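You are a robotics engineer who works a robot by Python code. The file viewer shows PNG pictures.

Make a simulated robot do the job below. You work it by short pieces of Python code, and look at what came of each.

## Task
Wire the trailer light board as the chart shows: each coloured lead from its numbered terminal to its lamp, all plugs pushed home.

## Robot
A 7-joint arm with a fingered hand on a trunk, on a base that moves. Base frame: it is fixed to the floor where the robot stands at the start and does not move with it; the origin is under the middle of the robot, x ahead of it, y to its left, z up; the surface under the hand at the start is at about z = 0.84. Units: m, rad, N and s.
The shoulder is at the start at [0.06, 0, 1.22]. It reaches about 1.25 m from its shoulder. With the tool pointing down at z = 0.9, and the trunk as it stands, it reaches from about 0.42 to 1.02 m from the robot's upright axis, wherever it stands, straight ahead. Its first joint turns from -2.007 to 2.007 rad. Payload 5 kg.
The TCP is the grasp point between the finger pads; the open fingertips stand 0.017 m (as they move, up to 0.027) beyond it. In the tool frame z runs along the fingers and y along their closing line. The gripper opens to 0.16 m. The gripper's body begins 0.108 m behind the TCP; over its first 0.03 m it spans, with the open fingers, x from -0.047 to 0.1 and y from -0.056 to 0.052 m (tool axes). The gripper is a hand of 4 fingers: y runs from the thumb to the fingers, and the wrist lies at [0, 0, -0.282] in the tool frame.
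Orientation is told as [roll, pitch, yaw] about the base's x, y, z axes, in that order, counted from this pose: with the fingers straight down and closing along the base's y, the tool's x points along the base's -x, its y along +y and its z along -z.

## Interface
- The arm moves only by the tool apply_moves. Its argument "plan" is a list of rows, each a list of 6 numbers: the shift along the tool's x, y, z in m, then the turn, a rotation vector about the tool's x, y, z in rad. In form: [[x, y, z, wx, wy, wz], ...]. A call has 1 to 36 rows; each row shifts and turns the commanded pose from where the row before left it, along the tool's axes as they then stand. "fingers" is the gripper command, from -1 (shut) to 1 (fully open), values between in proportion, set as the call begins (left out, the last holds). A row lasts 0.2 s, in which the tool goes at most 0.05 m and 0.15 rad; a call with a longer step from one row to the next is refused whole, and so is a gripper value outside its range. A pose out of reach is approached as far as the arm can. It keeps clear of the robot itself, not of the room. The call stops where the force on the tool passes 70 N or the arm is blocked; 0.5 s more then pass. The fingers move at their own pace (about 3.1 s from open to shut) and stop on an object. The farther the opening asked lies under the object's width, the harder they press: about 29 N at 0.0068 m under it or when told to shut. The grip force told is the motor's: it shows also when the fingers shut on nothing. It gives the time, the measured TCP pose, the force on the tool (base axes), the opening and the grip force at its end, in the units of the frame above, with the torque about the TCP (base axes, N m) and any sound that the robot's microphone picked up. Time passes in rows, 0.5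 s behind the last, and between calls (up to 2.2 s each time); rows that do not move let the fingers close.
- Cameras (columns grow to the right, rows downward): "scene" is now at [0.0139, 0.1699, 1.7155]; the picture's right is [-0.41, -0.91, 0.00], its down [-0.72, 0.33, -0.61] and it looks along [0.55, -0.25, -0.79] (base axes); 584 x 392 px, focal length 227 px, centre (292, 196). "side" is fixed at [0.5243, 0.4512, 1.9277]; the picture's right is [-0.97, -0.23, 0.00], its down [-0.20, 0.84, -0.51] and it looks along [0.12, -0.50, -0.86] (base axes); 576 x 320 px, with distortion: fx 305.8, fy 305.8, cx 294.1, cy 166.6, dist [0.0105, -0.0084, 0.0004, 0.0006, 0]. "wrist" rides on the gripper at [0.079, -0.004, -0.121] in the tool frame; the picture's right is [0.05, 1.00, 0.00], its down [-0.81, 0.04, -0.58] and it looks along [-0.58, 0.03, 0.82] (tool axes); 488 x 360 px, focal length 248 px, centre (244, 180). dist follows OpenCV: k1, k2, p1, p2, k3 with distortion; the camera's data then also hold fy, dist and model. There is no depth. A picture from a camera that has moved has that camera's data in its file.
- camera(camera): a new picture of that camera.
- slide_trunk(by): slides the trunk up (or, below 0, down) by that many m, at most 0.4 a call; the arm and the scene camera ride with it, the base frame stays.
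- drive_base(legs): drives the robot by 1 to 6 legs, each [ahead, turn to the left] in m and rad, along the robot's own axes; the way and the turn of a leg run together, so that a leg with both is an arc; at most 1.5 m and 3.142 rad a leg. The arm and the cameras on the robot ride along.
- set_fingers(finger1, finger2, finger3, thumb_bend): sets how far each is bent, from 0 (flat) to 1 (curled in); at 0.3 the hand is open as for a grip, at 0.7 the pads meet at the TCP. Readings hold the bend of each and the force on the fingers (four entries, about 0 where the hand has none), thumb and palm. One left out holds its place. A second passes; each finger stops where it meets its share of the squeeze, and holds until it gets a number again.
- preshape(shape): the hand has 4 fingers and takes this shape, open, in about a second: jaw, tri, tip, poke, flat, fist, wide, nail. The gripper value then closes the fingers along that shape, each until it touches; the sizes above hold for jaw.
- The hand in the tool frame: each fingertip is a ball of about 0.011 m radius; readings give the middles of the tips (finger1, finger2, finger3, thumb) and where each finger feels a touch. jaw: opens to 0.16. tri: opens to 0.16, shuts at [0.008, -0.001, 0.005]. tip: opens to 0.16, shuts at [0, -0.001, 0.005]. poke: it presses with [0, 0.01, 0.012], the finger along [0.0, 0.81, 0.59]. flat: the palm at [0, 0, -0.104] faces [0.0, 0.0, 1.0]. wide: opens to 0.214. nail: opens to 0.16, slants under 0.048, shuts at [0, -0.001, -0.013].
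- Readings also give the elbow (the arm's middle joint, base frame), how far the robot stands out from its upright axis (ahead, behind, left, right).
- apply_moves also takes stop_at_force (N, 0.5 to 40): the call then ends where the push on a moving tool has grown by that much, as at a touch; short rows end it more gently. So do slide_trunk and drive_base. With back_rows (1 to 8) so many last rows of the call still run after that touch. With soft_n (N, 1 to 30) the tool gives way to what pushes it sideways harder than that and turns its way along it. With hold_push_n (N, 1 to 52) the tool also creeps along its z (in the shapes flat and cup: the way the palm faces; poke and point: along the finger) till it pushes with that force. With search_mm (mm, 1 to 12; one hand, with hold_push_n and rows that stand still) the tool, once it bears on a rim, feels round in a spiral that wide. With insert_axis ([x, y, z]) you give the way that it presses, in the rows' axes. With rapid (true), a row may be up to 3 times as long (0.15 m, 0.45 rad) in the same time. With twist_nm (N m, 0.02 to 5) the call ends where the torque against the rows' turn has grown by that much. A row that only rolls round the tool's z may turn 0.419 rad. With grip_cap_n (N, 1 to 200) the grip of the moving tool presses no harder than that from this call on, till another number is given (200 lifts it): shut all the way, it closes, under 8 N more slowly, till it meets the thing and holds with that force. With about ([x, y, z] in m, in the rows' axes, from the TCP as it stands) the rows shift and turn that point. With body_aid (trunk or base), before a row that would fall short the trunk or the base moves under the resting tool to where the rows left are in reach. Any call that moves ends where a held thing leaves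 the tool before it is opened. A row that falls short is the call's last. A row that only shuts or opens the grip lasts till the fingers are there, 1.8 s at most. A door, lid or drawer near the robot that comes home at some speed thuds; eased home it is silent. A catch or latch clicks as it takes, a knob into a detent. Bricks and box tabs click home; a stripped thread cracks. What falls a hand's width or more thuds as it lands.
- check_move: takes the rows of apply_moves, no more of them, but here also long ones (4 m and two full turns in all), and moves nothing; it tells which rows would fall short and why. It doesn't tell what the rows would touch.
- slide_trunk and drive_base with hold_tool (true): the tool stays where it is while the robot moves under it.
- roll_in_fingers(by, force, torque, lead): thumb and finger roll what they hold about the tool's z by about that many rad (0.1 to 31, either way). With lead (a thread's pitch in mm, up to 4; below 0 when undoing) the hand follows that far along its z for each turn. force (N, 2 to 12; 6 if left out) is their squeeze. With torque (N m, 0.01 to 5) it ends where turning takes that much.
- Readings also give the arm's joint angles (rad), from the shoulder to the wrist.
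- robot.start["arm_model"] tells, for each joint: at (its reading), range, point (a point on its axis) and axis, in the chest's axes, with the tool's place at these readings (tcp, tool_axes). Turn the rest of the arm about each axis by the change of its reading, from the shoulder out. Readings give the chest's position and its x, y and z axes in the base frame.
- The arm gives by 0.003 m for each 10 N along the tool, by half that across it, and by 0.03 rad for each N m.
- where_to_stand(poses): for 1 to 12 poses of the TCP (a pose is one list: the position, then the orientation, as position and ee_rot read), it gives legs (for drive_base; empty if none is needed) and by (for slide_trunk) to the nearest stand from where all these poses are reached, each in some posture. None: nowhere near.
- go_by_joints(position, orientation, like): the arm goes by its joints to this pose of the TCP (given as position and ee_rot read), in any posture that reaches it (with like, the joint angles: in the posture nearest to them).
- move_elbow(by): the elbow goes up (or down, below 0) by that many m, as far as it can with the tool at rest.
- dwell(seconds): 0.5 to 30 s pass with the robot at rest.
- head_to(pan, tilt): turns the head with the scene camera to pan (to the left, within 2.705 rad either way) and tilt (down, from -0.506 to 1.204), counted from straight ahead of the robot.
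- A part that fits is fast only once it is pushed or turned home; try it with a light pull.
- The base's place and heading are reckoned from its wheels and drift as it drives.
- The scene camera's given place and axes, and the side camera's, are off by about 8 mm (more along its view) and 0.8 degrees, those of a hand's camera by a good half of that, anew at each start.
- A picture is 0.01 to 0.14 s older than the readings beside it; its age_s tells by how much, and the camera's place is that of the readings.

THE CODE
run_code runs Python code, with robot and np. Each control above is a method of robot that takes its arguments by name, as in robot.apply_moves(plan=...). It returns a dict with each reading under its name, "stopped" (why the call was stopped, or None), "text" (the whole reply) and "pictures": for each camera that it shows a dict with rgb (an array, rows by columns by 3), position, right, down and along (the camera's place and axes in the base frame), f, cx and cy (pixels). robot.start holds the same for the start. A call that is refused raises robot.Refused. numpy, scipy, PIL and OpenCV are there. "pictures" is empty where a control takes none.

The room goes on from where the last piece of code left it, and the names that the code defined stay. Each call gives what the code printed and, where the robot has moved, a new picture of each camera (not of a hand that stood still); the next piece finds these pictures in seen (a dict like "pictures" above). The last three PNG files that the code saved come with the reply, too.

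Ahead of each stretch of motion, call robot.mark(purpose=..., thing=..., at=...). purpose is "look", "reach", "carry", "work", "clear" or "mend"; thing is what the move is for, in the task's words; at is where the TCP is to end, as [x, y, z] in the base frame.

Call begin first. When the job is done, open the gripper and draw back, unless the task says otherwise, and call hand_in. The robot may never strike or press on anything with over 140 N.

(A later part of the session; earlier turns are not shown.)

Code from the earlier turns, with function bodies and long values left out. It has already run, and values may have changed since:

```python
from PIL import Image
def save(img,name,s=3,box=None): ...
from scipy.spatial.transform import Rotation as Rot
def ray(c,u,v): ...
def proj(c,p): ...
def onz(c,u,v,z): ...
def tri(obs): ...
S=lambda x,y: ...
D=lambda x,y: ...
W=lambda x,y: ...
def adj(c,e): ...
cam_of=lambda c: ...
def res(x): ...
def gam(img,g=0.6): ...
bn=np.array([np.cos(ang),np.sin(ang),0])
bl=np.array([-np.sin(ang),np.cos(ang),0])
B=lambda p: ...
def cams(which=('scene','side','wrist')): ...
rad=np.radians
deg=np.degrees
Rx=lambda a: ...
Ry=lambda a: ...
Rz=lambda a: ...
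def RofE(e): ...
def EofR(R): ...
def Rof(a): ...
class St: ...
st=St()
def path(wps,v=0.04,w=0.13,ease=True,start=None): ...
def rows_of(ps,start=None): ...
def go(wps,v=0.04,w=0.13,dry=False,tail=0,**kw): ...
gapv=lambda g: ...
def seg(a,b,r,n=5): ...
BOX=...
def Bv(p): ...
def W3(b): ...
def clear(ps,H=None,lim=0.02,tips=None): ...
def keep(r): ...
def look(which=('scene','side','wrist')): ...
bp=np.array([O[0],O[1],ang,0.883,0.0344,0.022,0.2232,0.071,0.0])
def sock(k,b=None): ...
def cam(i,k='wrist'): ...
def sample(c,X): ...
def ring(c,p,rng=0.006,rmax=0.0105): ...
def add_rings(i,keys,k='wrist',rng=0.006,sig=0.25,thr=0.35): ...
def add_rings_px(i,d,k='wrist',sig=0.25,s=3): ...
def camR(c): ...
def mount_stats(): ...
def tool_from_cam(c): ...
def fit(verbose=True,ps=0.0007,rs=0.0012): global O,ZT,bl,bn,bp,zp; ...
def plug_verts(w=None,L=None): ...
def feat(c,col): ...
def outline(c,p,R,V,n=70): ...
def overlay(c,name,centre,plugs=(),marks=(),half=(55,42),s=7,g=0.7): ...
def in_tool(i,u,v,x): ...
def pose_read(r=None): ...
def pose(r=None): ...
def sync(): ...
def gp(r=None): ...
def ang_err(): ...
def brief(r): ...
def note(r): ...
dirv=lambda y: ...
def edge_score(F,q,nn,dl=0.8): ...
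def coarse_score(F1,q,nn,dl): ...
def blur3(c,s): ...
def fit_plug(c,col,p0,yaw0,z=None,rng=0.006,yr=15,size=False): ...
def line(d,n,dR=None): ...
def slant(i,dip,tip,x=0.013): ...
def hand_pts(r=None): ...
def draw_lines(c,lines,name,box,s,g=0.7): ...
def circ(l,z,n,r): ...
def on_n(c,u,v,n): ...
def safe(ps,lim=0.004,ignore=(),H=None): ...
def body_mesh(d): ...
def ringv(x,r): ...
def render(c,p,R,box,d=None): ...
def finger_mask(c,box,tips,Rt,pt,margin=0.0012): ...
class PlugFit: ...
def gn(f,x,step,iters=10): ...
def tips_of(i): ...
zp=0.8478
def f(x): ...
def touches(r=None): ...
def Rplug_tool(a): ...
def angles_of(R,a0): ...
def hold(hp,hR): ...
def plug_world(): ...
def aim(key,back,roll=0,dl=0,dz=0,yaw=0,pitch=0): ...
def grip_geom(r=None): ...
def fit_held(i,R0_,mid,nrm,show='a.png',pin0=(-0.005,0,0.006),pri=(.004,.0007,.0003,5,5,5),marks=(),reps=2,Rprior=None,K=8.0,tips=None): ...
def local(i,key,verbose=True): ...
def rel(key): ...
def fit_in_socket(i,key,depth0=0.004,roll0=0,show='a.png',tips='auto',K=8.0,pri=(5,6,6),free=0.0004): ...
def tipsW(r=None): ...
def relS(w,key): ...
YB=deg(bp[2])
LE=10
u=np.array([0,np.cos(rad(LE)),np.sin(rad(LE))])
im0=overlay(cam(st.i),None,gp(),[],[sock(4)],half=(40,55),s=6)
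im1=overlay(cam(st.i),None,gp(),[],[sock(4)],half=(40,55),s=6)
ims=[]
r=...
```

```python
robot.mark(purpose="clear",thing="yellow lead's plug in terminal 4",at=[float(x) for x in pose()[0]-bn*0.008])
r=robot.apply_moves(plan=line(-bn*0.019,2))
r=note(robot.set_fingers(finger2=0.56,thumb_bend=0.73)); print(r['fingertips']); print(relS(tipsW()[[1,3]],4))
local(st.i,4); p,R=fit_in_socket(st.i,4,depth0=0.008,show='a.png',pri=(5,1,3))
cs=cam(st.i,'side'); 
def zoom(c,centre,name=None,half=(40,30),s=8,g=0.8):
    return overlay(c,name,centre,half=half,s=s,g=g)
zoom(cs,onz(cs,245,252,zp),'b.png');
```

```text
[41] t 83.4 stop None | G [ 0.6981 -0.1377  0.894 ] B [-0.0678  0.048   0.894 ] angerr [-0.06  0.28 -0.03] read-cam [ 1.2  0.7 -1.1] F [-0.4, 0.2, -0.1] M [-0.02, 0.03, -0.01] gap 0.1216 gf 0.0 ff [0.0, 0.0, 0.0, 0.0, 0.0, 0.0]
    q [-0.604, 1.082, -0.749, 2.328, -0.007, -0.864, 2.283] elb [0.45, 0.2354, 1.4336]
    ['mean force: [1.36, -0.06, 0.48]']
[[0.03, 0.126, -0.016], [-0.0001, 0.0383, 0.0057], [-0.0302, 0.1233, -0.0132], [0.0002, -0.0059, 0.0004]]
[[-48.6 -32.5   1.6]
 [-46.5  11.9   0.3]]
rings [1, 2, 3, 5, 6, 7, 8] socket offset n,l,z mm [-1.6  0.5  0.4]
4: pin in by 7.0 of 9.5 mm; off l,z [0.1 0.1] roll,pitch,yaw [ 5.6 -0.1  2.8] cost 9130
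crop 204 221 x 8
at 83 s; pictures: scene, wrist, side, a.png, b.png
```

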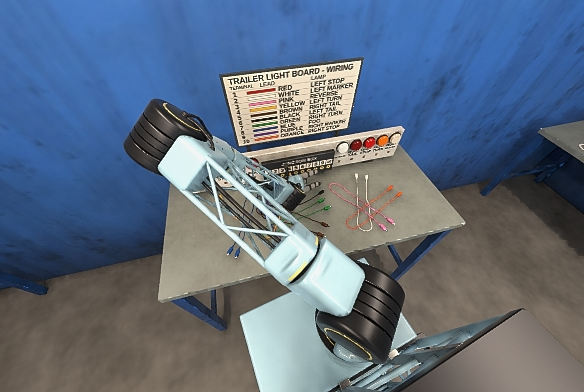

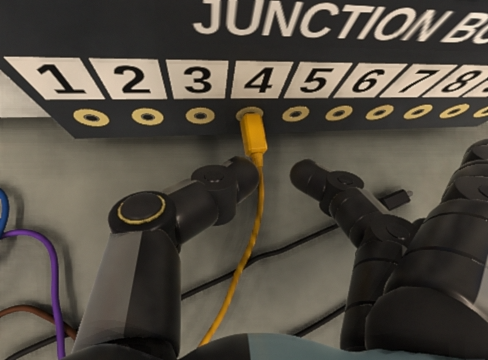

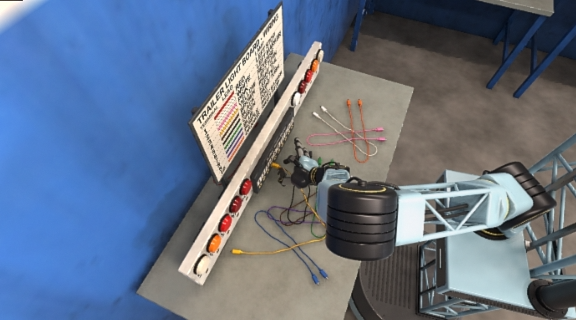

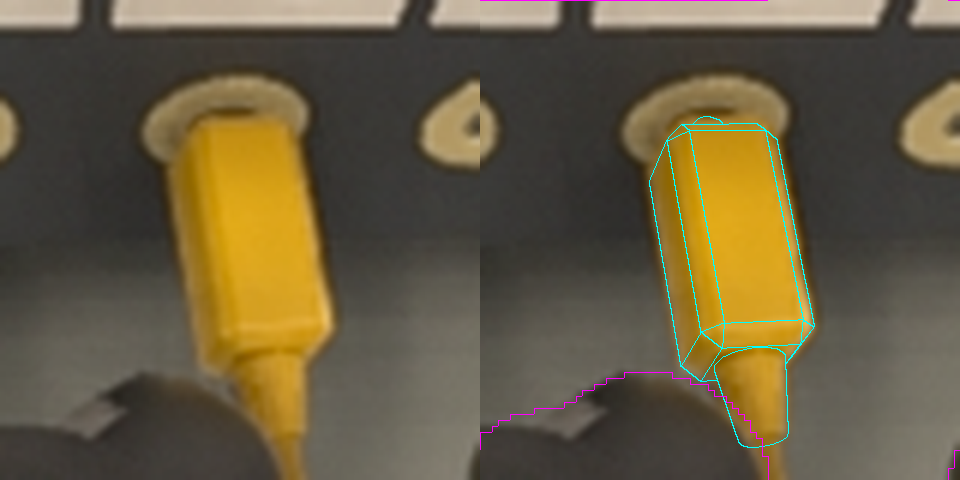

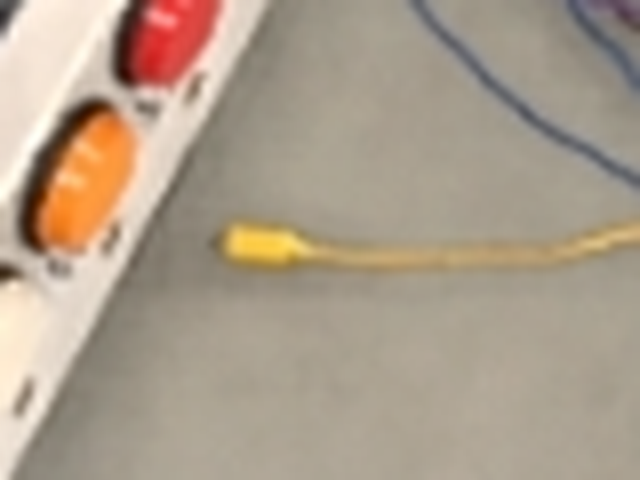

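```python
robot.mark(purpose="work",thing="yellow lead's plug into terminal 4",at=[float(x) for x in pose()[0]+bn*0.010])
r=note(robot.set_fingers(finger2=0.78,thumb_bend=0.755)); print(relS(tipsW()[[1,3]],4),r['fingertips'])
ims=[]
for k,d in enumerate((0.016,0.005,0.004)):
    r=note(robot.apply_moves(plan=line(bn*d,max(3,int(d/0.003)))+[[0.]*6]*2)); print(relS(tipsW()[[1,3]],4))
    local(st.i,4); fit_in_socket(st.i,4,depth0=0.0075,show=None,pri=(5,1,3))
    ims.append(overlay(cam(st.i),None,sock(4)-bn*0.025,[],[],half=(30,50),s=6))
    if r['stopped'] or -np.dot(r['force'],bn)>29: break
Image.fromarray(np.hstack(ims)).save('a.png')
```

```text
[42] t 84.7 stop None | G [ 0.6981 -0.1379  0.8941] B [-0.0678  0.0478  0.8941] angerr [-0.07  0.27 -0.02] read-cam [ 1.1  0.7 -1.2] F [-0.6, 0.2, 0.9] M [-0.01, 0.0, -0.01] gap 0.122 gf 0.1 ff [0.1, 0.1, 0.0, 0.0, 0.1, 0.0]
    q [-0.604, 1.082, -0.749, 2.328, -0.007, -0.864, 2.283] elb [0.4518, 0.233, 1.4331]
    ['mean force: [0.18, 0.11, 0.11]']
[[-48.2  -9.1   1.3]
 [-46.4  11.8   0.4]] [[0.03, 0.126, -0.016], [-0.0002, 0.015, 0.0021], [-0.0302, 0.1233, -0.0132], [0.0002, -0.0059, 0.0004]]
[43] t 86.3 stop None | G [ 0.7036 -0.1388  0.8954] B [-0.0621  0.0478  0.8954] angerr [-0.02  0.59 -0.58] read-cam [ 0.3  1.4 -1.4] F [-24.4, 6.9, 3.1] M [-0.01, 0.03, -0.25] gap 0.1162 gf 10.0 ff [0.1, 10.8, 0.1, 0.0, 9.6, 0.0]
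    q [-0.606, 1.077, -0.754, 2.311, -0.01, -0.829, 2.288] elb [0.452, 0.2331, 1.4368]
    ['mean force: [-23.83, 6.86, 1.75]', 'touch: [-, [0.0017, 0.014, 0.0074], -, [0.0013, 0.0084, 0.0064]]']
[[-43.5 -12.8   3. ]
 [-42.    5.8   2.1]]
rings [1, 2, 3, 5, 6, 7, 8] socket offset n,l,z mm [-0.7 -0.1 -0. ]
4: pin in by 8.2 of 9.5 mm; off l,z [-0.5  0.2] roll,pitch,yaw [ 9.5 -0.2  6.6] cost 5438
[44] t 87.3 stop None | G [ 0.7064 -0.1388  0.8953] B [-0.0594  0.0483  0.8953] angerr [-0.07  0.68 -0.55] read-cam [-1.7  0.3 -0.2] F [-31.0, 9.7, 1.3] M [0.01, 0.0, -0.23] gap 0.1204 gf 12.7 ff [0.0, 14.9, 0.1, 0.0, 11.0, 0.0]
    q [-0.604, 1.075, -0.752, 2.307, -0.014, -0.824, 2.286] elb [0.4504, 0.2338, 1.4357]
    ['mean force: [-29.92, 8.6, 1.6]', 'touch: [-, [0.0008, 0.0097, 0.0049], -, [-0.0001, 0.0044, 0.0039]]']
[[-42.1  -8.9   3.4]
 [-40.   11.7   2.8]]
rings [1, 2, 3, 5, 6, 7, 8] socket offset n,l,z mm [-0.1  0.2 -0.1]
4: pin in by 9.0 of 9.5 mm; off l,z [-0.2  0.2] roll,pitch,yaw [ 7.1 -0.3  0. ] cost 4631
at 87 s; pictures: scene, wrist, side, a.png
```

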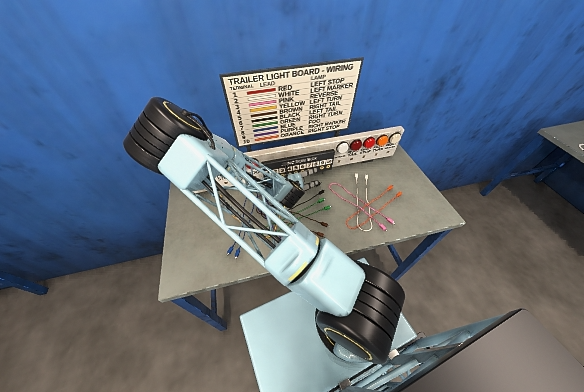

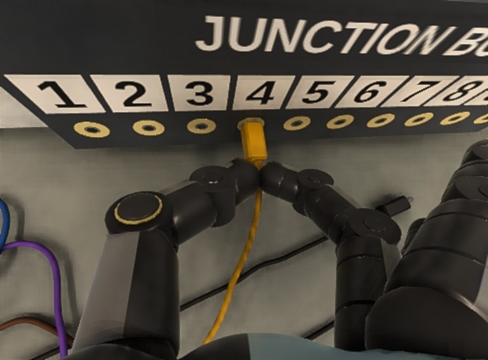

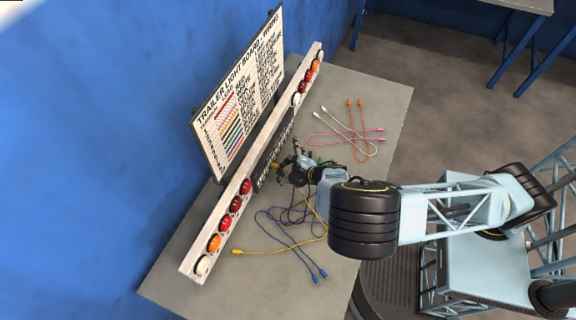

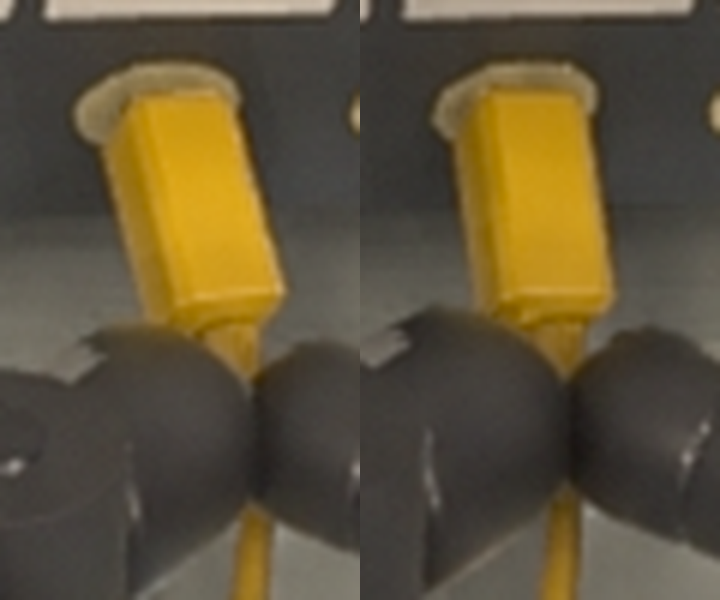

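```python
r=note(robot.apply_moves(plan=line(-bn*0.021,3)+[[0.]*6]*2)); print(relS(tipsW()[[1,3]],4))
local(st.i,4); fit_in_socket(st.i,4,depth0=0.0075,show=None,pri=(5,1,3))
robot.mark(purpose="clear",thing="yellow lead's plug in terminal 4",at=[float(x) for x in pose()[0]+[0,0,0.06]])
r=note(robot.set_fingers(finger2=0.56,thumb_bend=0.73)); print(r['fingertips'])
local(st.i,4); fit_in_socket(st.i,4,depth0=0.0075,show='a.png',pri=(5,1,3));
```

```text
[45] t 88.8 stop None | G [ 0.6979 -0.1395  0.8948] B [-0.0676  0.0462  0.8948] angerr [-0.22  0.09  0.03] read-cam [-1.3  1.8 -0.2] F [-2.9, 4.2, 2.4] M [-0.05, 0.01, 0.01] gap 0.1203 gf 1.3 ff [0.0, 0.1, 0.0, 0.1, 2.1, 0.0]
    q [-0.607, 1.08, -0.756, 2.332, -0.012, -0.864, 2.29] elb [0.449, 0.2346, 1.4331]
    ['mean force: [-0.83, 2.31, 1.79]', 'touch: [-, -, -, [0.0017, 0.0045, 0.01]]']
[[-48.6  -9.2   2.7]
 [-44.6   7.5   0.1]]
rings [1, 2, 3, 5, 6, 7, 8] socket offset n,l,z mm [-0.7 -0.6  0.2]
4: pin in by 7.0 of 9.5 mm; off l,z [-0.2  0.2] roll,pitch,yaw [ 5.4 -0.5  2.5] cost 6448
[46] t 89.7 stop None | G [ 0.7007 -0.138   0.8935] B [-0.0652  0.0482  0.8935] angerr [0.03 0.17 0.05] read-cam [-1.8  0.7  0. ] F [0.7, 0.1, 0.5] M [0.03, 0.0, 0.02] gap 0.1232 gf 0.1 ff [0.0, 0.0, 0.0, 0.1, 0.0, 0.0]
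    q [-0.607, 1.082, -0.754, 2.328, -0.012, -0.864, 2.29] elb [0.4492, 0.2336, 1.429]
    ['mean force: [-0.99, 0.93, 0.83]']
[[0.03, 0.126, -0.016], [-0.0001, 0.0376, 0.0059], [-0.0302, 0.1233, -0.0132], [0.0, -0.0071, 0.0014]]
rings [1, 2, 3, 5, 6, 7, 8] socket offset n,l,z mm [ 0.8  1.8 -0.1]
4: pin in by 7.2 of 9.5 mm; off l,z [-0.1  0.2] roll,pitch,yaw [ 6.5 -0.5  1.9] cost 8645
at 90 s; pictures: scene, wrist, side, a.png
```

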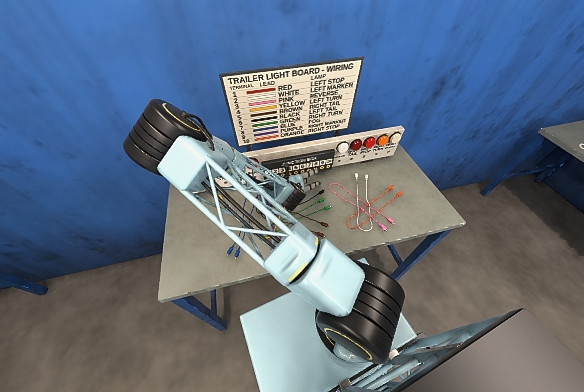

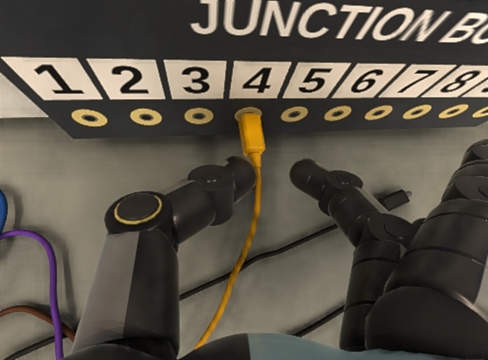

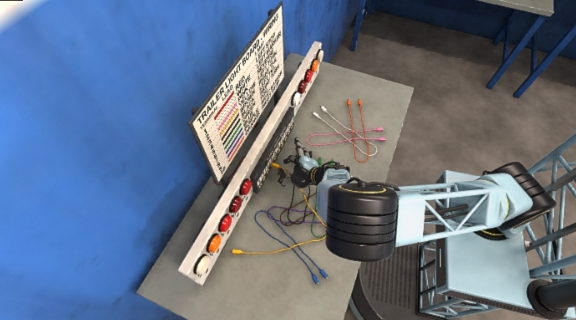

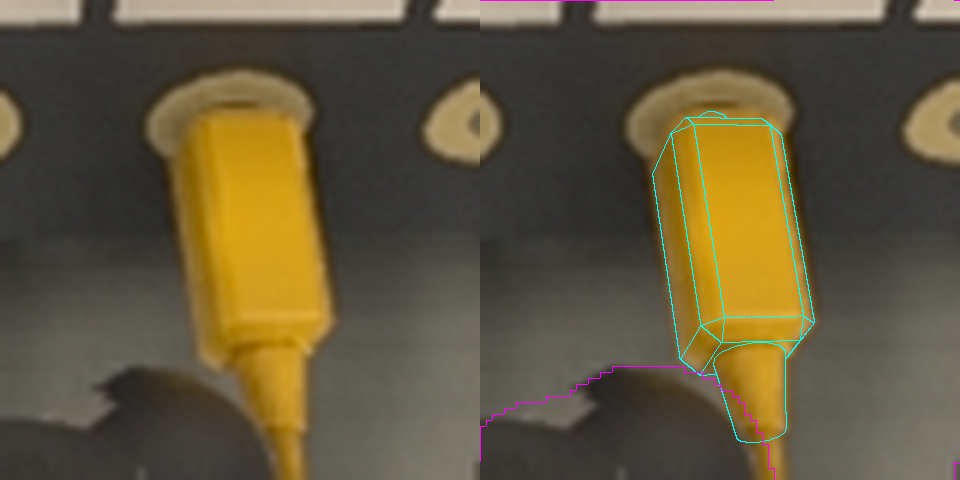

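```python
TH=np.array([0,-0.0067,0.0014]); LEAN=9; TILT=38; ROLL=-6
UU=np.array([0,np.cos(rad(LEAN)),np.sin(rad(LEAN))]); GG=TH+0.021*UU
ZT=0.841; BOX['table']=([-.462,-.652,.79],[.2,.652,ZT]); zp=ZT+0.0065
DONE={4:'yellow'}
def set_G(G): st.G=np.array(G,float)
def set_lean(l): st.a=np.array(st.a,float); st.a[3]=l; st.a=angles_of(pose()[1],st.a)
def grasp_angles(yw,opt,tilt=None,roll=None):
    tilt=tilt or TILT; roll=ROLL if roll is None else roll
    return np.array([yw-180,-tilt,roll,LEAN]) if opt=='B' else np.array([yw,tilt,roll,LEAN])
def side_plug(c,rear,front):
    a=onz(c,*rear,zp); b=onz(c,*front,zp); return (a+b)/2,deg(np.arctan2(*(b-a)[1::-1]))
def fit_lying(i,col,p0,y0,rng=0.008,yr=15,show='a.png',z=None):
    z=z or zp; c=cam(i); p,y,_=fit_plug(c,col,p0,y0,z=z,rng=rng,yr=yr)
    F=PlugFit(i,p,Rz(rad(y)),tips_of(i)); x=np.r_[p[:2],rad(y)]
    for rep in range(2):
        x,cst,sd=gn(lambda x:F.resid(np.r_[x[:2],z],Rz(x[2])),x,[3e-4,3e-4,.02],8); F.prep(np.r_[x[:2],z],Rz(x[2]))
    p=np.r_[x[:2],z]; y=deg(x[2]); print('lying plug',p,'B',B(p),'yaw',round(y,1),'moved from guess mm',((p-p0)*1e3).round(1),'cost',round(cst))
    st.im=F.show(p,Rz(x[2]),show); return p,y
def gosafe(wps,lim=0.004,ignore=(),v=0.04,w=0.13,**kw):
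    ps=path(wps,v,w); bad=safe(ps,lim,ignore)
    if bad: print('NOT MOVED',bad); raise SystemExit
    rows=rows_of(ps); rr=rows if len(rows)<=36 else rows_of(path(wps,v*len(rows)/33,w*len(rows)/33))
    t=robot.check_move(plan=rr)['text']
    if not t.startswith('every row is in reach'): print('NOT MOVED',t); raise SystemExit
    return go(wps,v,w,**kw)
def tcp_at(g,a,G=None): return [float(x) for x in np.array(g)-Rof(a)@(st.G if G is None else G)]
BACK=0.0062   # pinch this far behind the plug's middle
def hover_pose(p,y,opt,h=0.04,**k):
    g=p-BACK*dirv(y); g[2]=ZT+0.014+h; return g,grasp_angles(y,opt,**k)
p0,y0=side_plug(cs,(204+297/8,221+245/8),(204+225/8,221+243/8)); print(p0,B(p0),y0)
set_G(GG); set_lean(LEAN)
g,a=hover_pose(p0,y0,'B')
robot.mark(purpose="reach",thing="yellow lead's second plug",at=tcp_at(g-[0,0,.04],a))
wps=[(gp()+[0,0,0.035]-bn*0.008,st.a),(W3([-0.09,0.22,0.945]),(st.a+a)/2),(g,a)]
r=gosafe(wps)
pp,yw=fit_lying(st.i,'yellow',p0,y0)
```

```text
[0.7797 0.2051 0.8475] [-0.0459  0.3997  0.8475] 11.572076432250132
NOT MOVED {'f1-board': (-0.0004, 11)}
Traceback (most recent call last):
  File "code60", line 36, in <module>
    r=gosafe(wps)
  File "code60", line 22, in gosafe
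    if bad: print('NOT MOVED',bad); raise SystemExit
                                    ^^^^^^^^^^^^^^^^
SystemExit
at 90 s; pictures: none, as the robot has not moved
```

```python
g,a=hover_pose(p0,y0,'B'); a[0]-=6
wps=[(gp()+[0,0,0.035]-bn*0.008,st.a),(W3([-0.09,0.22,0.945]),(st.a+a)/2),(g,a)]
r=gosafe(wps)
pp,yw=fit_lying(st.i,'yellow',p0,y0)
```

```text
[47] t 92.6 stop None | G [0.776  0.202  0.8954] B [-0.049   0.3961  0.8954] angerr [-0.31  0.21  0.05] read-cam [-0.7  1.9  0. ] F [-0.1, -0.8, 0.3] M [0.0, 0.01, 0.01] gap 0.123 gf 0.1 ff [0.0, 0.0, 0.0, 0.0, 0.1, 0.1]
    q [-0.813, 0.888, -0.52, 1.997, -0.154, -0.241, 2.304] elb [0.3578, 0.2834, 1.5116]
lying plug [0.7802 0.2054 0.8475] B [-0.0455  0.4001  0.8475] yaw 6.4 moved from guess mm [0.4 0.3 0. ] cost 2741
at 93 s; pictures: scene, wrist, side, a.png
```

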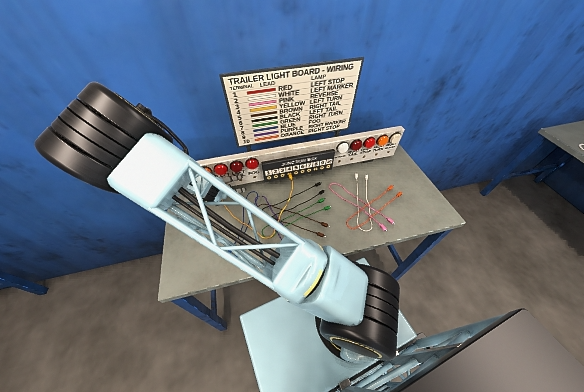

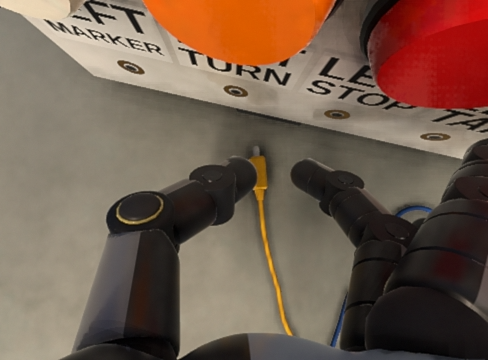

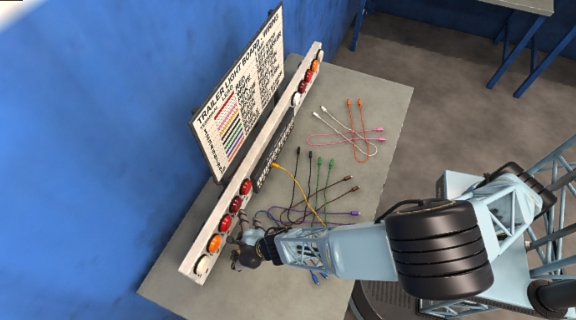

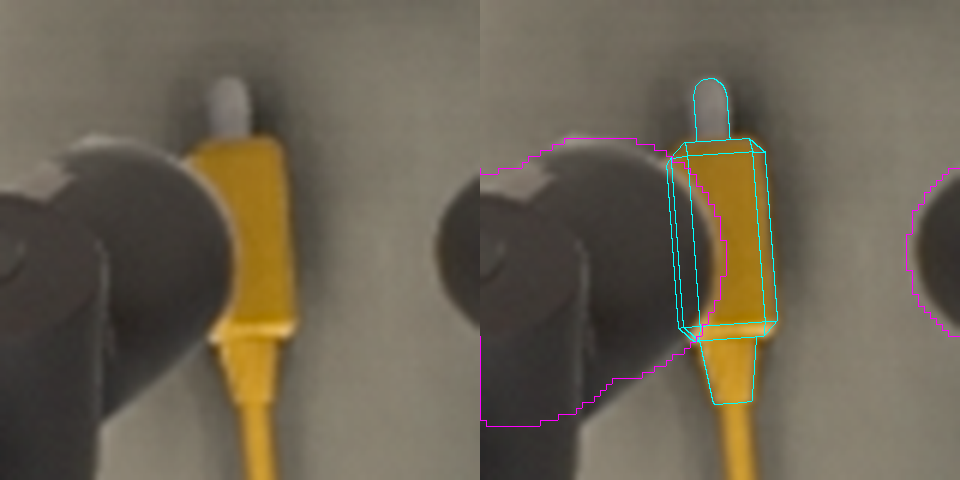

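```python
def touch_heights():
    p,R=pose(); return [None if t is None else round(float((p+R@np.array(t))[2]),4) for t in touches()]
def descend(p,y,opt,dyaw=0,stop=2.5,back=None,ignore=(),**k):
    g=p-(back or BACK)*dirv(y); a=grasp_angles(y+dyaw,opt,**k)
    ps=path([(np.r_[g[:2],ZT+0.030],a),(np.r_[g[:2],ZT+0.0185],a)],0.012,0.06,ease=False); n=len(ps)
    ps+=[(ps[-1][0]-[0,0,0.001*j],ps[-1][1]) for j in range(1,9)]
    bad=safe(ps[:n+5],0.003,ignore=('th-table','f2-table')+tuple(ignore))
    if bad: print('NOT MOVED',bad); raise SystemExit
    r=robot.apply_moves(plan=rows_of(ps),stop_at_force=stop); st.a=np.array(a); note(r)
    print('   tip heights',(tipsW()[:,2]-ZT).round(4),'touch z',touch_heights()); return r
def close(**k):
    r=note(robot.set_fingers(finger2=0.78,**k)); print('   tips',r['fingertips'][1],r['fingertips'][3],'heights',(tipsW()[:,2]-ZT).round(4),'touch z',touch_heights()); return r
r=descend(pp,yw,'B',roll=-7)
im0=overlay(cam(st.i),None,gp(),[(pp,Rz(rad(yw)))],[gp()],half=(40,40),s=6)
r=close()
im1=overlay(cam(st.i),None,gp(),[(pp,Rz(rad(yw)))],[gp()],half=(40,40),s=6)
Image.fromarray(np.hstack([im0,im1])).save('a.png')
```

```text
NOT MOVED {'f3-table': (-0.0016, 7)}
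Traceback (most recent call last):
  File "code62", line 14, in <module>
    r=descend(pp,yw,'B',roll=-7)
  File "code62", line 9, in descend
    if bad: print('NOT MOVED',bad); raise SystemExit
                                    ^^^^^^^^^^^^^^^^
SystemExit
at 93 s; pictures: none, as the robot has not moved
```

```python
def nail_corners(T,slant,sc=1.0,sg=1):
    d=np.array([0,sg*np.sin(rad(slant)),np.cos(rad(slant))]); n=np.array([0,-sg*np.cos(rad(slant)),np.sin(rad(slant))])
    return [T+sc*(0.0122*d+0.0092*n+[s*0.0075,0,0]) for s in(-1,1)]
for T,sl,le in(([0,-0.0067,0.0014],27,9),([0,-0.0015,-0.0013],37,13),([0,0.0068,-0.0073],46,22.5)):
  T=np.array(T); Fc=np.array([0,T[1]+np.sqrt(0.033**2-(0.0062-T[2])**2),0.0062])
  for til,rol in((38,-7),(34,-7),(34,-6),(30,-7),(42,-5),(46,-4),(53,-2)):
    R=Rof([-180,-til,rol,le]); z0=-min((R@q)[2] for q in nail_corners(T,sl)); h=lambda q:z0+(R@np.array(q))[2]
    f1=np.array([.03,.125,-.0155]); f3=np.array([-.03,.1235,-.0135])
    print(le,til,rol,'thumb',round(h(T),4),'finger',round(h(Fc),4),'f3 gap',round(h(f3)-.011,4),'F',round((R@(f1-(T+Fc)/2))[0]+.011,4))
```

```text
9 38 -7 thumb 0.0165 finger 0.0128 f3 gap -0.0008 F 0.0118
9 34 -7 thumb 0.0167 finger 0.013 f3 gap 0.0025 F 0.0151
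9 34 -6 thumb 0.0167 finger 0.0136 f3 gap 0.0048 F 0.0151
9 30 -7 thumb 0.0168 finger 0.0131 f3 gap 0.0057 F 0.0184
9 42 -5 thumb 0.0163 finger 0.0137 f3 gap 0.0003 F 0.0085
9 46 -4 thumb 0.0159 finger 0.0139 f3 gap -0.0011 F 0.0051
9 53 -2 thumb 0.0152 finger 0.0142 f3 gap -0.0031 F -0.0006
13 38 -7 thumb 0.0166 finger 0.0126 f3 gap 0.0041 F 0.0086
13 34 -7 thumb 0.0168 finger 0.0127 f3 gap 0.0076 F 0.0122
13 34 -6 thumb 0.0168 finger 0.0133 f3 gap 0.0097 F 0.0122
13 30 -7 thumb 0.0169 finger 0.0128 f3 gap 0.0109 F 0.0158
13 42 -5 thumb 0.0163 finger 0.0134 f3 gap 0.0046 F 0.005
13 46 -4 thumb 0.0159 finger 0.0136 f3 gap 0.0028 F 0.0014
13 53 -2 thumb 0.0151 finger 0.0139 f3 gap 0.0 F -0.0048
22.5 38 -7 thumb 0.0157 finger 0.011 f3 gap 0.013 F 0.0018
22.5 34 -7 thumb 0.0159 finger 0.0111 f3 gap 0.0168 F 0.0061
22.5 34 -6 thumb 0.0157 finger 0.0115 f3 gap 0.0186 F 0.0061
22.5 30 -7 thumb 0.0159 finger 0.0111 f3 gap 0.0205 F 0.0103
22.5 42 -5 thumb 0.0153 finger 0.0118 f3 gap 0.0125 F -0.0024
22.5 46 -4 thumb 0.015 finger 0.012 f3 gap 0.01 F -0.0065
22.5 53 -2 thumb 0.0141 finger 0.0124 f3 gap 0.0058 F -0.0135
at 93 s; pictures: none, as the robot has not moved
```

```python
TH=np.array([0,0.0068,-0.0073]); LEAN=22.5; TILT=53; ROLL=-2.5
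UU=np.array([0,np.cos(rad(LEAN)),np.sin(rad(LEAN))]); GG=TH+0.0212*UU
OPEN=dict(finger2=0.515,thumb_bend=0.80)
TIPS_OPEN=[[0.03,0.126,-0.016],[0,0.048,0.0064],[-0.03,0.1235,-0.0135],list(TH)]
st.r=robot.set_fingers(**OPEN); print(st.r['fingertips'])
set_G(GG); set_lean(LEAN)
g,a=hover_pose(pp,yw,'B',h=0.018)
r=gosafe([(g,a)],v=0.02,w=0.1); print(r['fingertips'])
r=descend(pp,yw,'B')
im0=overlay(cam(st.i),None,gp(),[(pp,Rz(rad(yw)))],[gp()],half=(40,40),s=6)
r=close()
im1=overlay(cam(st.i),None,gp(),[(pp,Rz(rad(yw)))],[gp()],half=(40,40),s=6)
Image.fromarray(np.hstack([im0,im1])).save('a.png')
```

```text
[[0.03, 0.126, -0.016], [0.0001, 0.0482, 0.0063], [-0.0302, 0.1233, -0.0132], [0.0004, 0.0073, -0.0076]]
[48] t 95.1 stop None | G [0.771  0.2081 0.8716] B [-0.055   0.4012  0.8716] angerr [ 0.19 -0.18 -0.2 ] read-cam [-0.7 -0.   0.1] F [-0.1, -0.3, 0.1] M [0.0, -0.01, -0.01] gap 0.1087 gf 0.0 ff [0.0, 0.1, 0.1, 0.0, 0.0, 0.0]
    q [-1.285, 1.325, -0.918, 1.93, 0.356, -0.187, 2.402] elb [0.2315, 0.4586, 1.3204]
[[0.03, 0.126, -0.016], [0.0001, 0.0482, 0.0063], [-0.0302, 0.1233, -0.0132], [0.0004, 0.0073, -0.0076]]
[49] t 97.6 stop None | G [0.7741 0.2026 0.853 ] B [-0.051   0.3963  0.853 ] angerr [ 0.05 -0.37 -0.21] read-cam [-2.6  0.6  0.1] F [0.0, 0.2, -0.4] M [0.01, 0.06, 0.02] gap 0.1087 gf 0.0 ff [0.1, 0.1, 0.0, 0.0, 0.1, 0.0]
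    q [-1.272, 1.358, -0.906, 1.915, 0.377, -0.202, 2.403] elb [0.2365, 0.4649, 1.3044]
   tip heights [0.0643 0.0131 0.014  0.0136] touch z [None, None, None, None]
[50] t 98.9 stop None | G [0.774  0.2032 0.8562] B [-0.0511  0.3968  0.8562] angerr [ 0.14 -0.55 -0.16] read-cam [-1.2  1.3 -0.7] F [-1.8, 0.6, 6.2] M [-0.04, 0.02, 0.02] gap 0.1109 gf 11.9 ff [0.0, 9.5, 0.0, 0.0, 14.5, 0.1]
    q [-1.274, 1.356, -0.908, 1.916, 0.377, -0.201, 2.403] elb [0.2355, 0.4627, 1.3039]
    ['mean force: [-0.44, 0.12, 2.19]', 'touch: [-, [-0.0018, 0.0259, 0.0046], -, [-0.0031, 0.0118, 0.0025]]']
   tips [0.0001, 0.0335, 0.0065] [-0.0005, 0.0053, -0.0035] heights [0.0673 0.0134 0.0168 0.0133] touch z [None, 0.8525, None, 0.85]
at 99 s; pictures: scene, wrist, side, a.png
```

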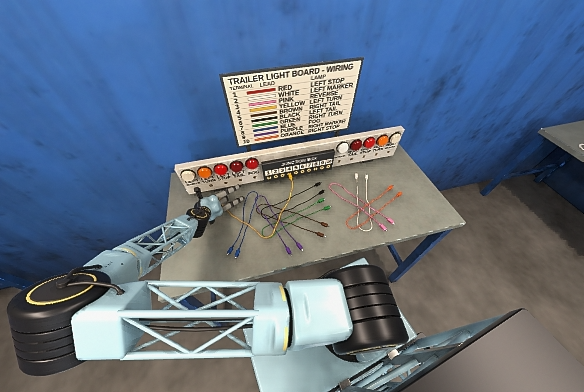

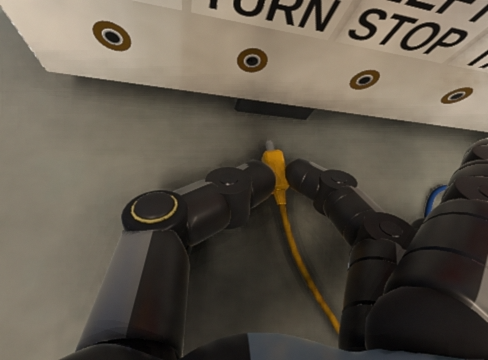

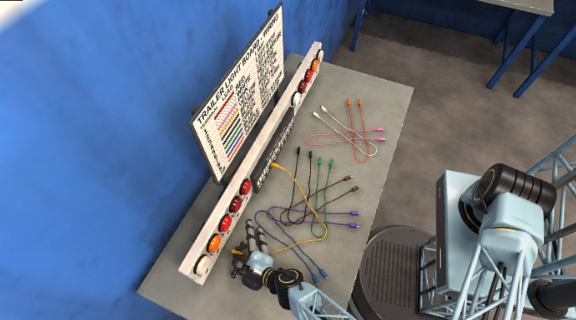

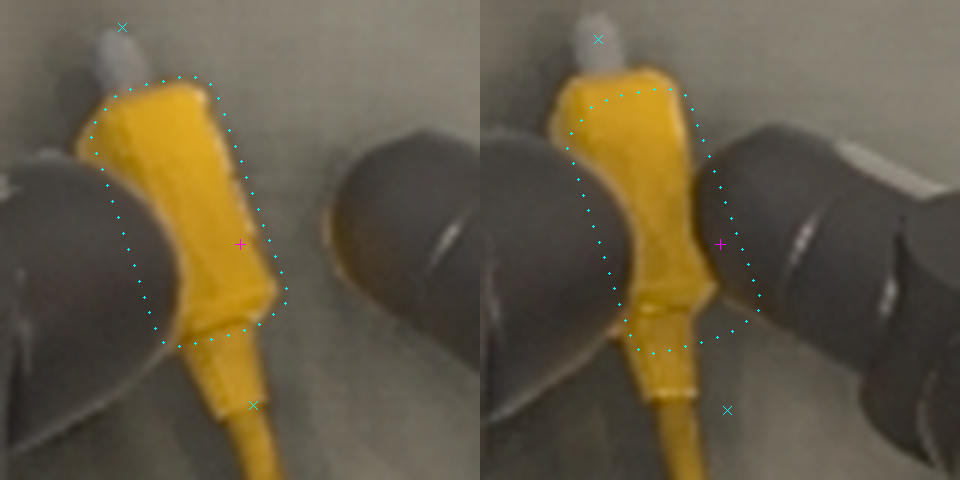

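```python
def plug_up_angles():
    t=np.array(st.r['fingertips']); tc=touches(); out=[]
    for j in (1,3):
        if tc[j] is None: out.append(None); continue
        d=st.hR.T@(np.array(tc[j])-t[j]); out.append((round(deg(np.arctan2(-d[2],abs(d[1]))),0),round(deg(np.arctan2(d[0],abs(d[1]))),0)))
    print('   contact slant (down, forward) finger, thumb:',out)
def held(show='a.png',fresh=False,pri=(.004,.0007,.0005,5,2,5),marks=(),pin0=None):
    mid,nrm=grip_geom() if not fresh else fresh
    # start from the pinch line
    R=st.hR; n=nrm*np.sign(nrm@R[:,1]); ax=np.cross(R[:,1],n); R1=Rot.from_rotvec(ax).as_matrix()@R
    pin0=np.array([st.pin0[0],0,0.0052]) if pin0 is None else pin0
    hp,hR=fit_held(st.i,R1,mid,nrm,show=show,pin0=pin0,pri=pri,marks=marks); hold(hp,hR); plug_up_angles()
st.hR=Rplug_tool(st.a); st.pin0=np.array([-0.006,0,0.0052]); t=np.array(st.r['fingertips']); u_=(t[1]-t[3]); u_[0]=0; u_/=np.linalg.norm(u_)
held(show=None,fresh=(t[1]-u_*0.0143,u_))
st.soff=np.zeros(3); rel('LTURN')
set_lean(10); g,a=aim('LTURN',0.014); print(st.a,a)
robot.mark(purpose="carry",thing="yellow lead's second plug to the left turn lamp",at=tcp_at(sock('LTURN'),a))
r=gosafe([(gp()+[0,0,0.02]-bn*0.003,st.a),(g,a)],v=0.015,w=0.08,ignore=('th-table','f2-table','f3-table')); print(r['fingertips'])
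local(st.i,'LTURN'); held(marks=[sock('LTURN')+st.soff]); rel('LTURN')
```

```text
held fit: pinch in plug mm [-6.2 -0.8  5.5] rot deg [-7.5  0.5 -4.6] cost 7252 pinch line [ 0.08 -0.99 -0.13]
   contact slant (down, forward) finger, thumb: [(np.float64(7.0), np.float64(-8.0)), (np.float64(35.0), np.float64(14.0))]
pin tip from LTURN: n -21.0 l -22.6 z -45.2 mm; roll,pitch,yaw [-6.6 -0.3  9.1]
[-183.8405  -53.7586    4.8468   10.    ] [-192.8729  -53.1361   -1.7743   10.    ]
[51] t 100.9 stop None | G [0.8174 0.23   0.8905] B [-0.013   0.4307  0.8905] angerr [0.   0.48 0.22] read-cam [-2.9  1.7  0.3] F [0.1, -0.9, -0.2] M [0.01, 0.01, -0.03] gap 0.1135 gf 6.3 ff [0.0, 6.8, 0.0, 0.0, 6.1, 0.0]
    q [-1.286, 1.292, -0.962, 1.843, 0.461, 0.0, 2.436] elb [0.2304, 0.4579, 1.3383]
    ['touch: [-, [-0.0015, 0.0237, 0.0056], -, [-0.0026, 0.0107, 0.0007]]']
[[0.03, 0.126, -0.016], [0.0, 0.0321, 0.0051], [-0.0302, 0.1233, -0.0132], [0.0001, 0.0026, -0.0045]]
rings ['LSTOP', 'LTURN', 'LMARK'] socket offset n,l,z mm [ 0.1 -0.4  0.1]
held fit: pinch in plug mm [-6.6  0.5  5.1] rot deg [-7.6 -1.2 -4.3] cost 10864 pinch line [ 0.07 -0.99 -0.13]
   contact slant (down, forward) finger, thumb: [(np.float64(12.0), np.float64(5.0)), (np.float64(30.0), np.float64(8.0))]
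pin tip from LTURN: n -12.4 l 0.3 z -5.7 mm; roll,pitch,yaw [-2.4 -0.7 -2.4]
at 101 s; pictures: scene, wrist, side, a.png
```

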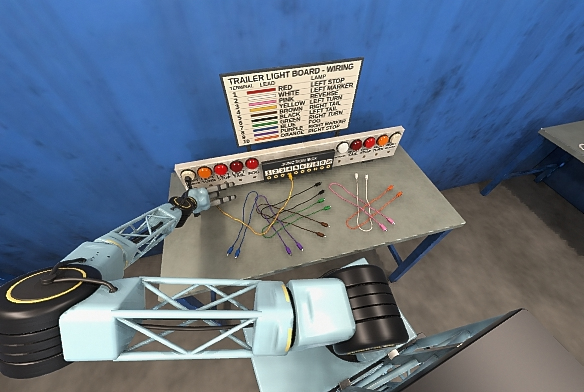

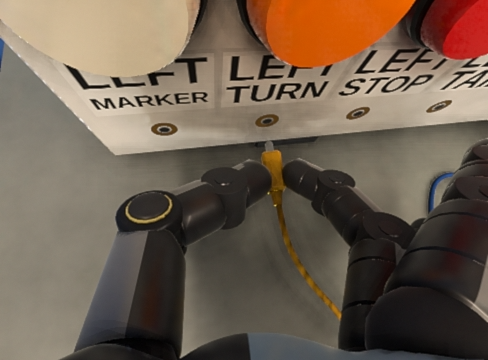

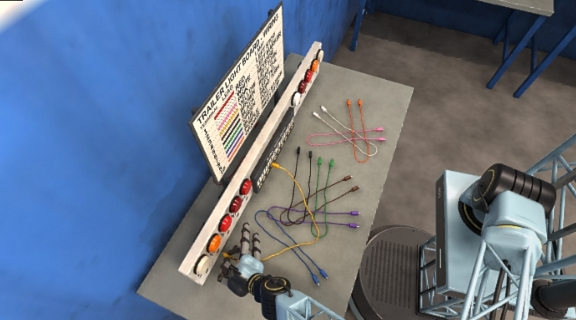

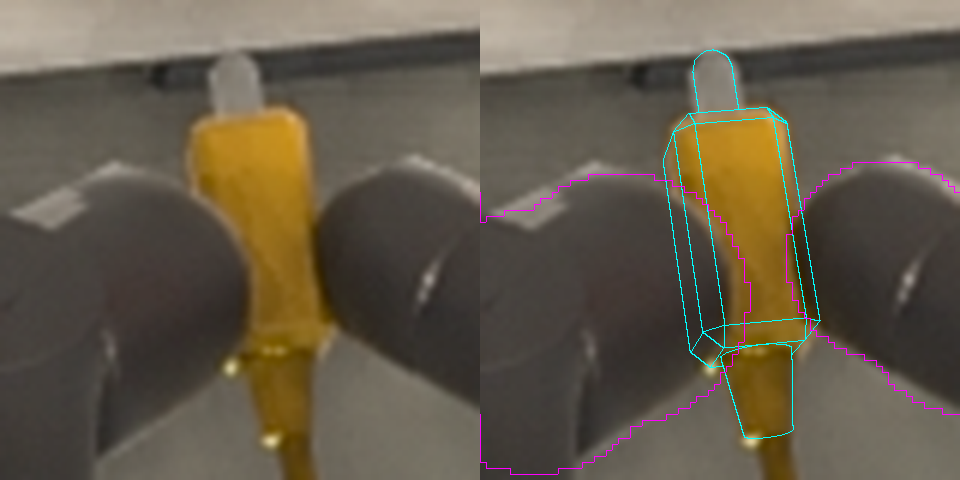

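```python
def start_pin(key,roll=None,yaw=0,depth=0.0085,stop=7.5,dz=0):
    p,R=plug_world(); e=Rot.from_matrix(Rz(bp[2]).T@R).as_euler('xyz',degrees=True)
    g,a=aim(key,0.004,roll=e[0] if roll is None else roll,yaw=yaw,dz=dz); g=g+st.soff
    ps=path([(g,a)],0.005,0.05,ease=False); n=int(round((0.004+depth)/0.0016))
    p1,R1=ps[-1]; ps+=[(p1+bn*(0.004+depth)*j/n,R1) for j in range(1,n+1)]
    bad=safe(ps[:-3],0.0005)
    if bad: print('NOT MOVED',bad); raise SystemExit
    robot.mark(purpose="work",thing=st.thing+' into its socket',at=[float(x) for x in p1+bn*0.011])
    r=robot.apply_moves(plan=rows_of(ps)+[[0.]*6],stop_at_force=stop); st.a=np.array(a); note(r)
    local(st.i,key); rel(key); p,R=plug_world(); e=Rot.from_matrix(Rz(bp[2]).T@R).as_euler('xyz',degrees=True)
    st.inp=fit_in_socket(st.i,key,depth0=0.003,roll0=e[0],pri=(8,4,8)); print('   tips',relS(tipsW()[[1,3]],key).tolist())
st.thing="yellow lead's second plug"
start_pin('LTURN',dz=0.0007)
```

```text
[52] t 102.9 stop stopped in row 8: the held thing left the tool; the commanded pose is now the measured one | G [0.8306 0.2273 0.8939] B [0.0005 0.4303 0.8939] angerr [ 0.01 -0.12 -0.21] read-cam [-0.8  1.2 -0.1] F [0.1, -0.1, 0.6] M [-0.03, 0.02, -0.01] gap 0.1111 gf 0.1 ff [0.0, 0.1, 0.0, 0.1, 0.1, 0.1]
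    q [-1.239, 1.25, -0.93, 1.84, 0.426, -0.04, 2.393] elb [0.249, 0.4439, 1.357]
    ['stopped in row 8: the held thing left the tool; the commanded pose is now the measured one']
rings [] socket offset n,l,z mm [ 0.  0. -0.]
pin tip from LTURN: n 0.5 l -0.2 z -0.5 mm; roll,pitch,yaw [-2.3 -0.1 -0.2]
LTURN: pin in by 3.6 of 9.5 mm; off l,z [-0.2 -0.1] roll,pitch,yaw [-14.6  -3.9   4.3] cost 15864
   tips [[-29.0, -5.5, 6.6], [-32.9, 14.6, 10.9]]
at 103 s; pictures: scene, wrist, side, a.png
```

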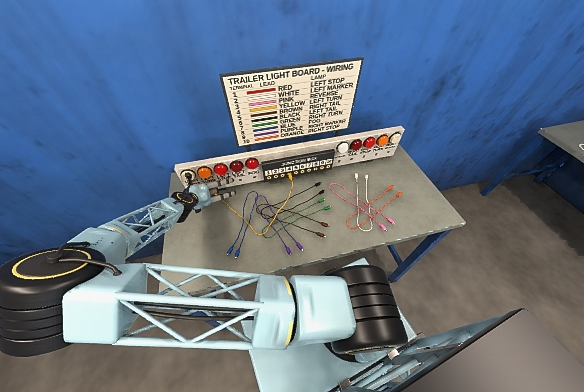

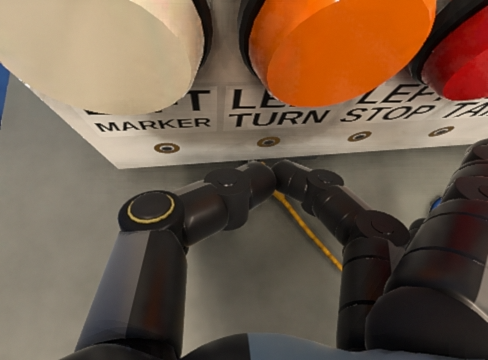

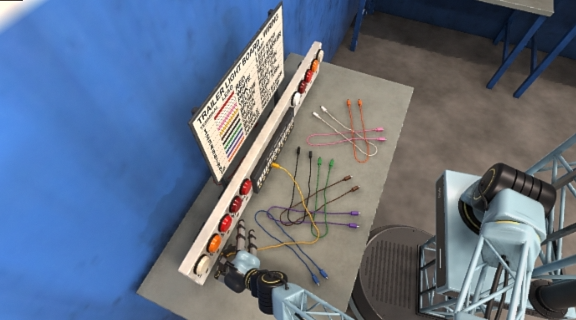

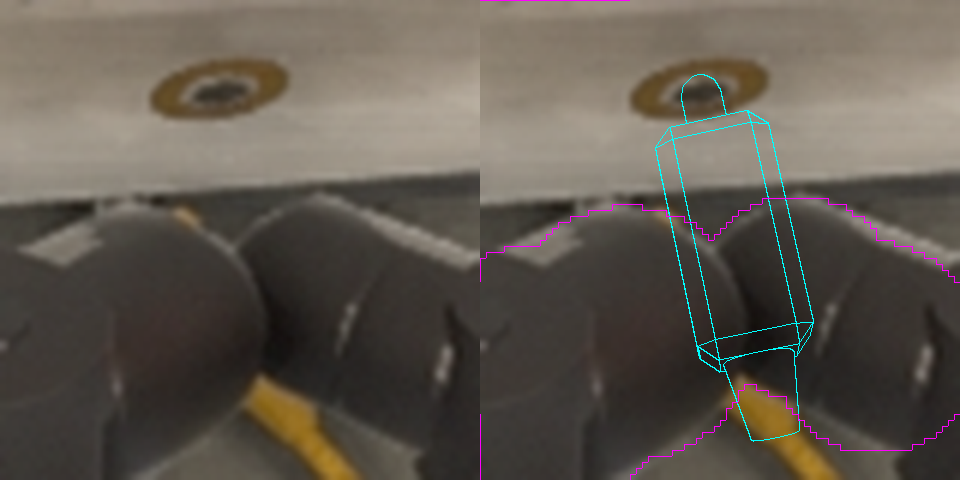

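```python
robot.mark(purpose="mend",thing="yellow lead's second plug",at=[float(x) for x in pose()[0]-bn*0.02+bl*0.02])
st.r=robot.set_fingers(**OPEN)
set_G(GG); set_lean(LEAN)
r=gosafe([(gp()-bn*0.018+bl*0.022,st.a)],v=0.02)
save(gam(st.Q['wrist']['rgb'],.75),'a.png',6,(220,110,380,230))
```

```text
[53] t 104.6 stop None | G [0.7853 0.2505 0.9028] B [-0.0481  0.4454  0.9028] angerr [-0.12  0.01 -0.03] read-cam [-1.4  0.6 -0.2] F [-0.4, 0.3, -0.1] M [0.03, 0.01, 0.04] gap 0.1089 gf 0.0 ff [0.0, 0.0, 0.0, 0.0, 0.1, 0.1]
    q [-1.295, 1.271, -0.955, 1.831, 0.457, 0.005, 2.407] elb [0.2249, 0.4569, 1.3501]
at 105 s; pictures: scene, wrist, side, a.png
```

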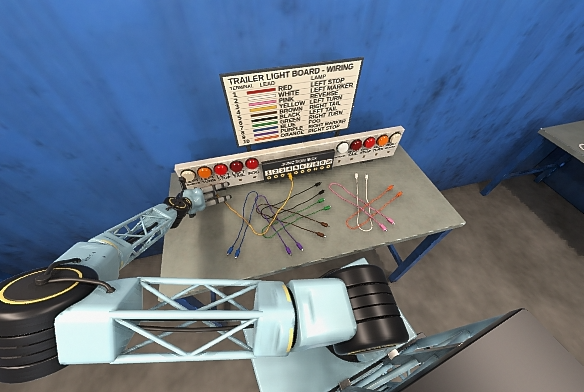

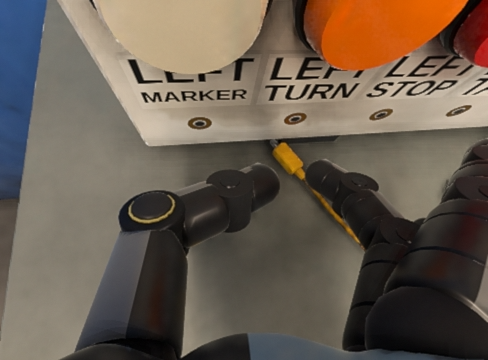

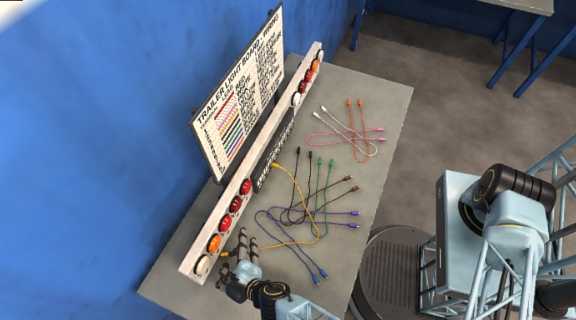

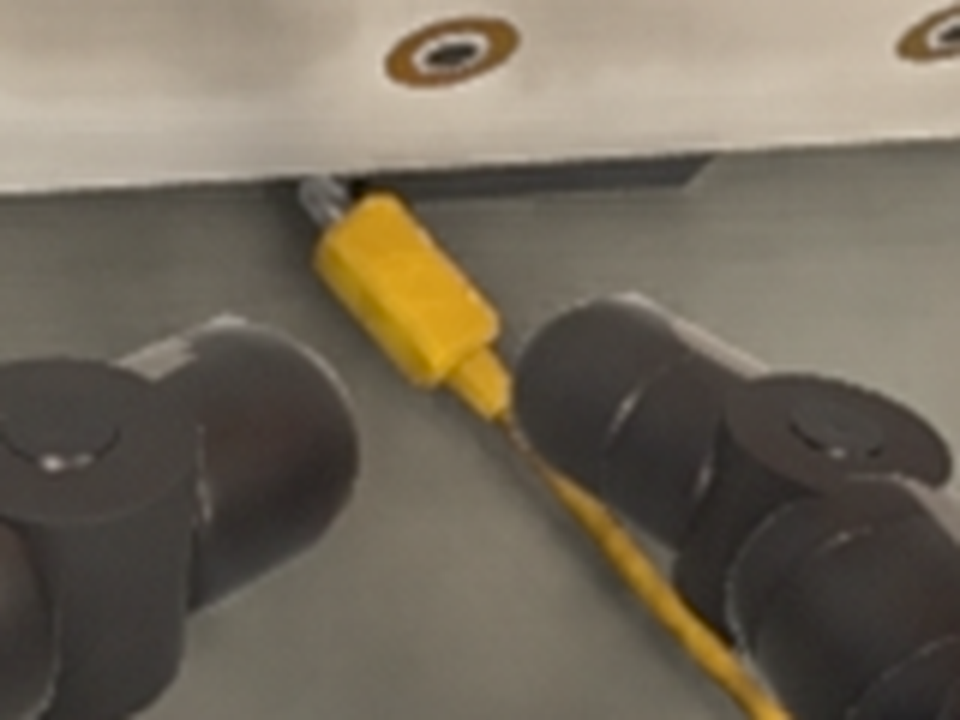

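```python
c=cam(st.i); p0,y0=side_plug(c,(220+465/6,110+355/6),(220+350/6,110+225/6))
pp,yw=fit_lying(st.i,'yellow',p0,y0); print('rel board',yw-YB)
def test_grasp(p,y,opt,dy=0,tips=None,G=None,back=0.0062,lim=0.02,**k):
    g=p-back*dirv(y); g[2]=ZT+0.0135; a=grasp_angles(y+dy,opt,**k); R=Rof(a); G=GG if G is None else G
    b=safe([(g-R@G,R)],lim,H=hand_pts({'fingertips':tips or TIPS_OPEN})); return {k:v[0] for k,v in b.items()}
for opt in 'AB':
    for dy in (0,-10,-20): print(opt,dy,test_grasp(pp,yw,opt,dy,lim=0.008))
```

```text
lying plug [0.8162 0.2245 0.8475] B [-0.0132  0.4251  0.8475] yaw 22.2 moved from guess mm [-0.1  0.5  0. ] cost 5238
rel board 32.02946172941442
A 0 {'f1-table': 0.0071, 'f2-table': 0.0039, 'th-board': -0.013, 'th-table': 0.0024, 'th2-board': -0.0232, 'th2-table': 0.0055, 'palm-board': -0.008, 'palm-lampsL': -0.01, 'cam-table': -0.0069}
A -10 {'f1-table': 0.0071, 'f2-table': 0.0039, 'th-board': -0.006, 'th-table': 0.0024, 'th2-board': -0.0179, 'th2-table': 0.0055, 'palm-lampsL': 0.007, 'cam-table': -0.0069}
A -20 {'f1-table': 0.0071, 'f2-table': 0.0039, 'th-board': 0.0017, 'th-table': 0.0024, 'th2-board': -0.004, 'th2-table': 0.0055, 'cam-table': -0.0069}
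B 0 {'f1-board': -0.0181, 'f2-board': -0.001, 'f2-table': 0.0039, 'f3-table': 0.0052, 'th-table': 0.0024, 'th2-table': 0.0055}
B -10 {'f1-board': -0.0025, 'f2-board': 0.0025, 'f2-table': 0.0039, 'f3-table': 0.0052, 'th-table': 0.0024, 'th2-table': 0.0055}
B -20 {'f2-board': 0.0062, 'f2-table': 0.0039, 'f3-table': 0.0052, 'th-table': 0.0024, 'th2-table': 0.0055}
at 105 s; pictures: a.png
```

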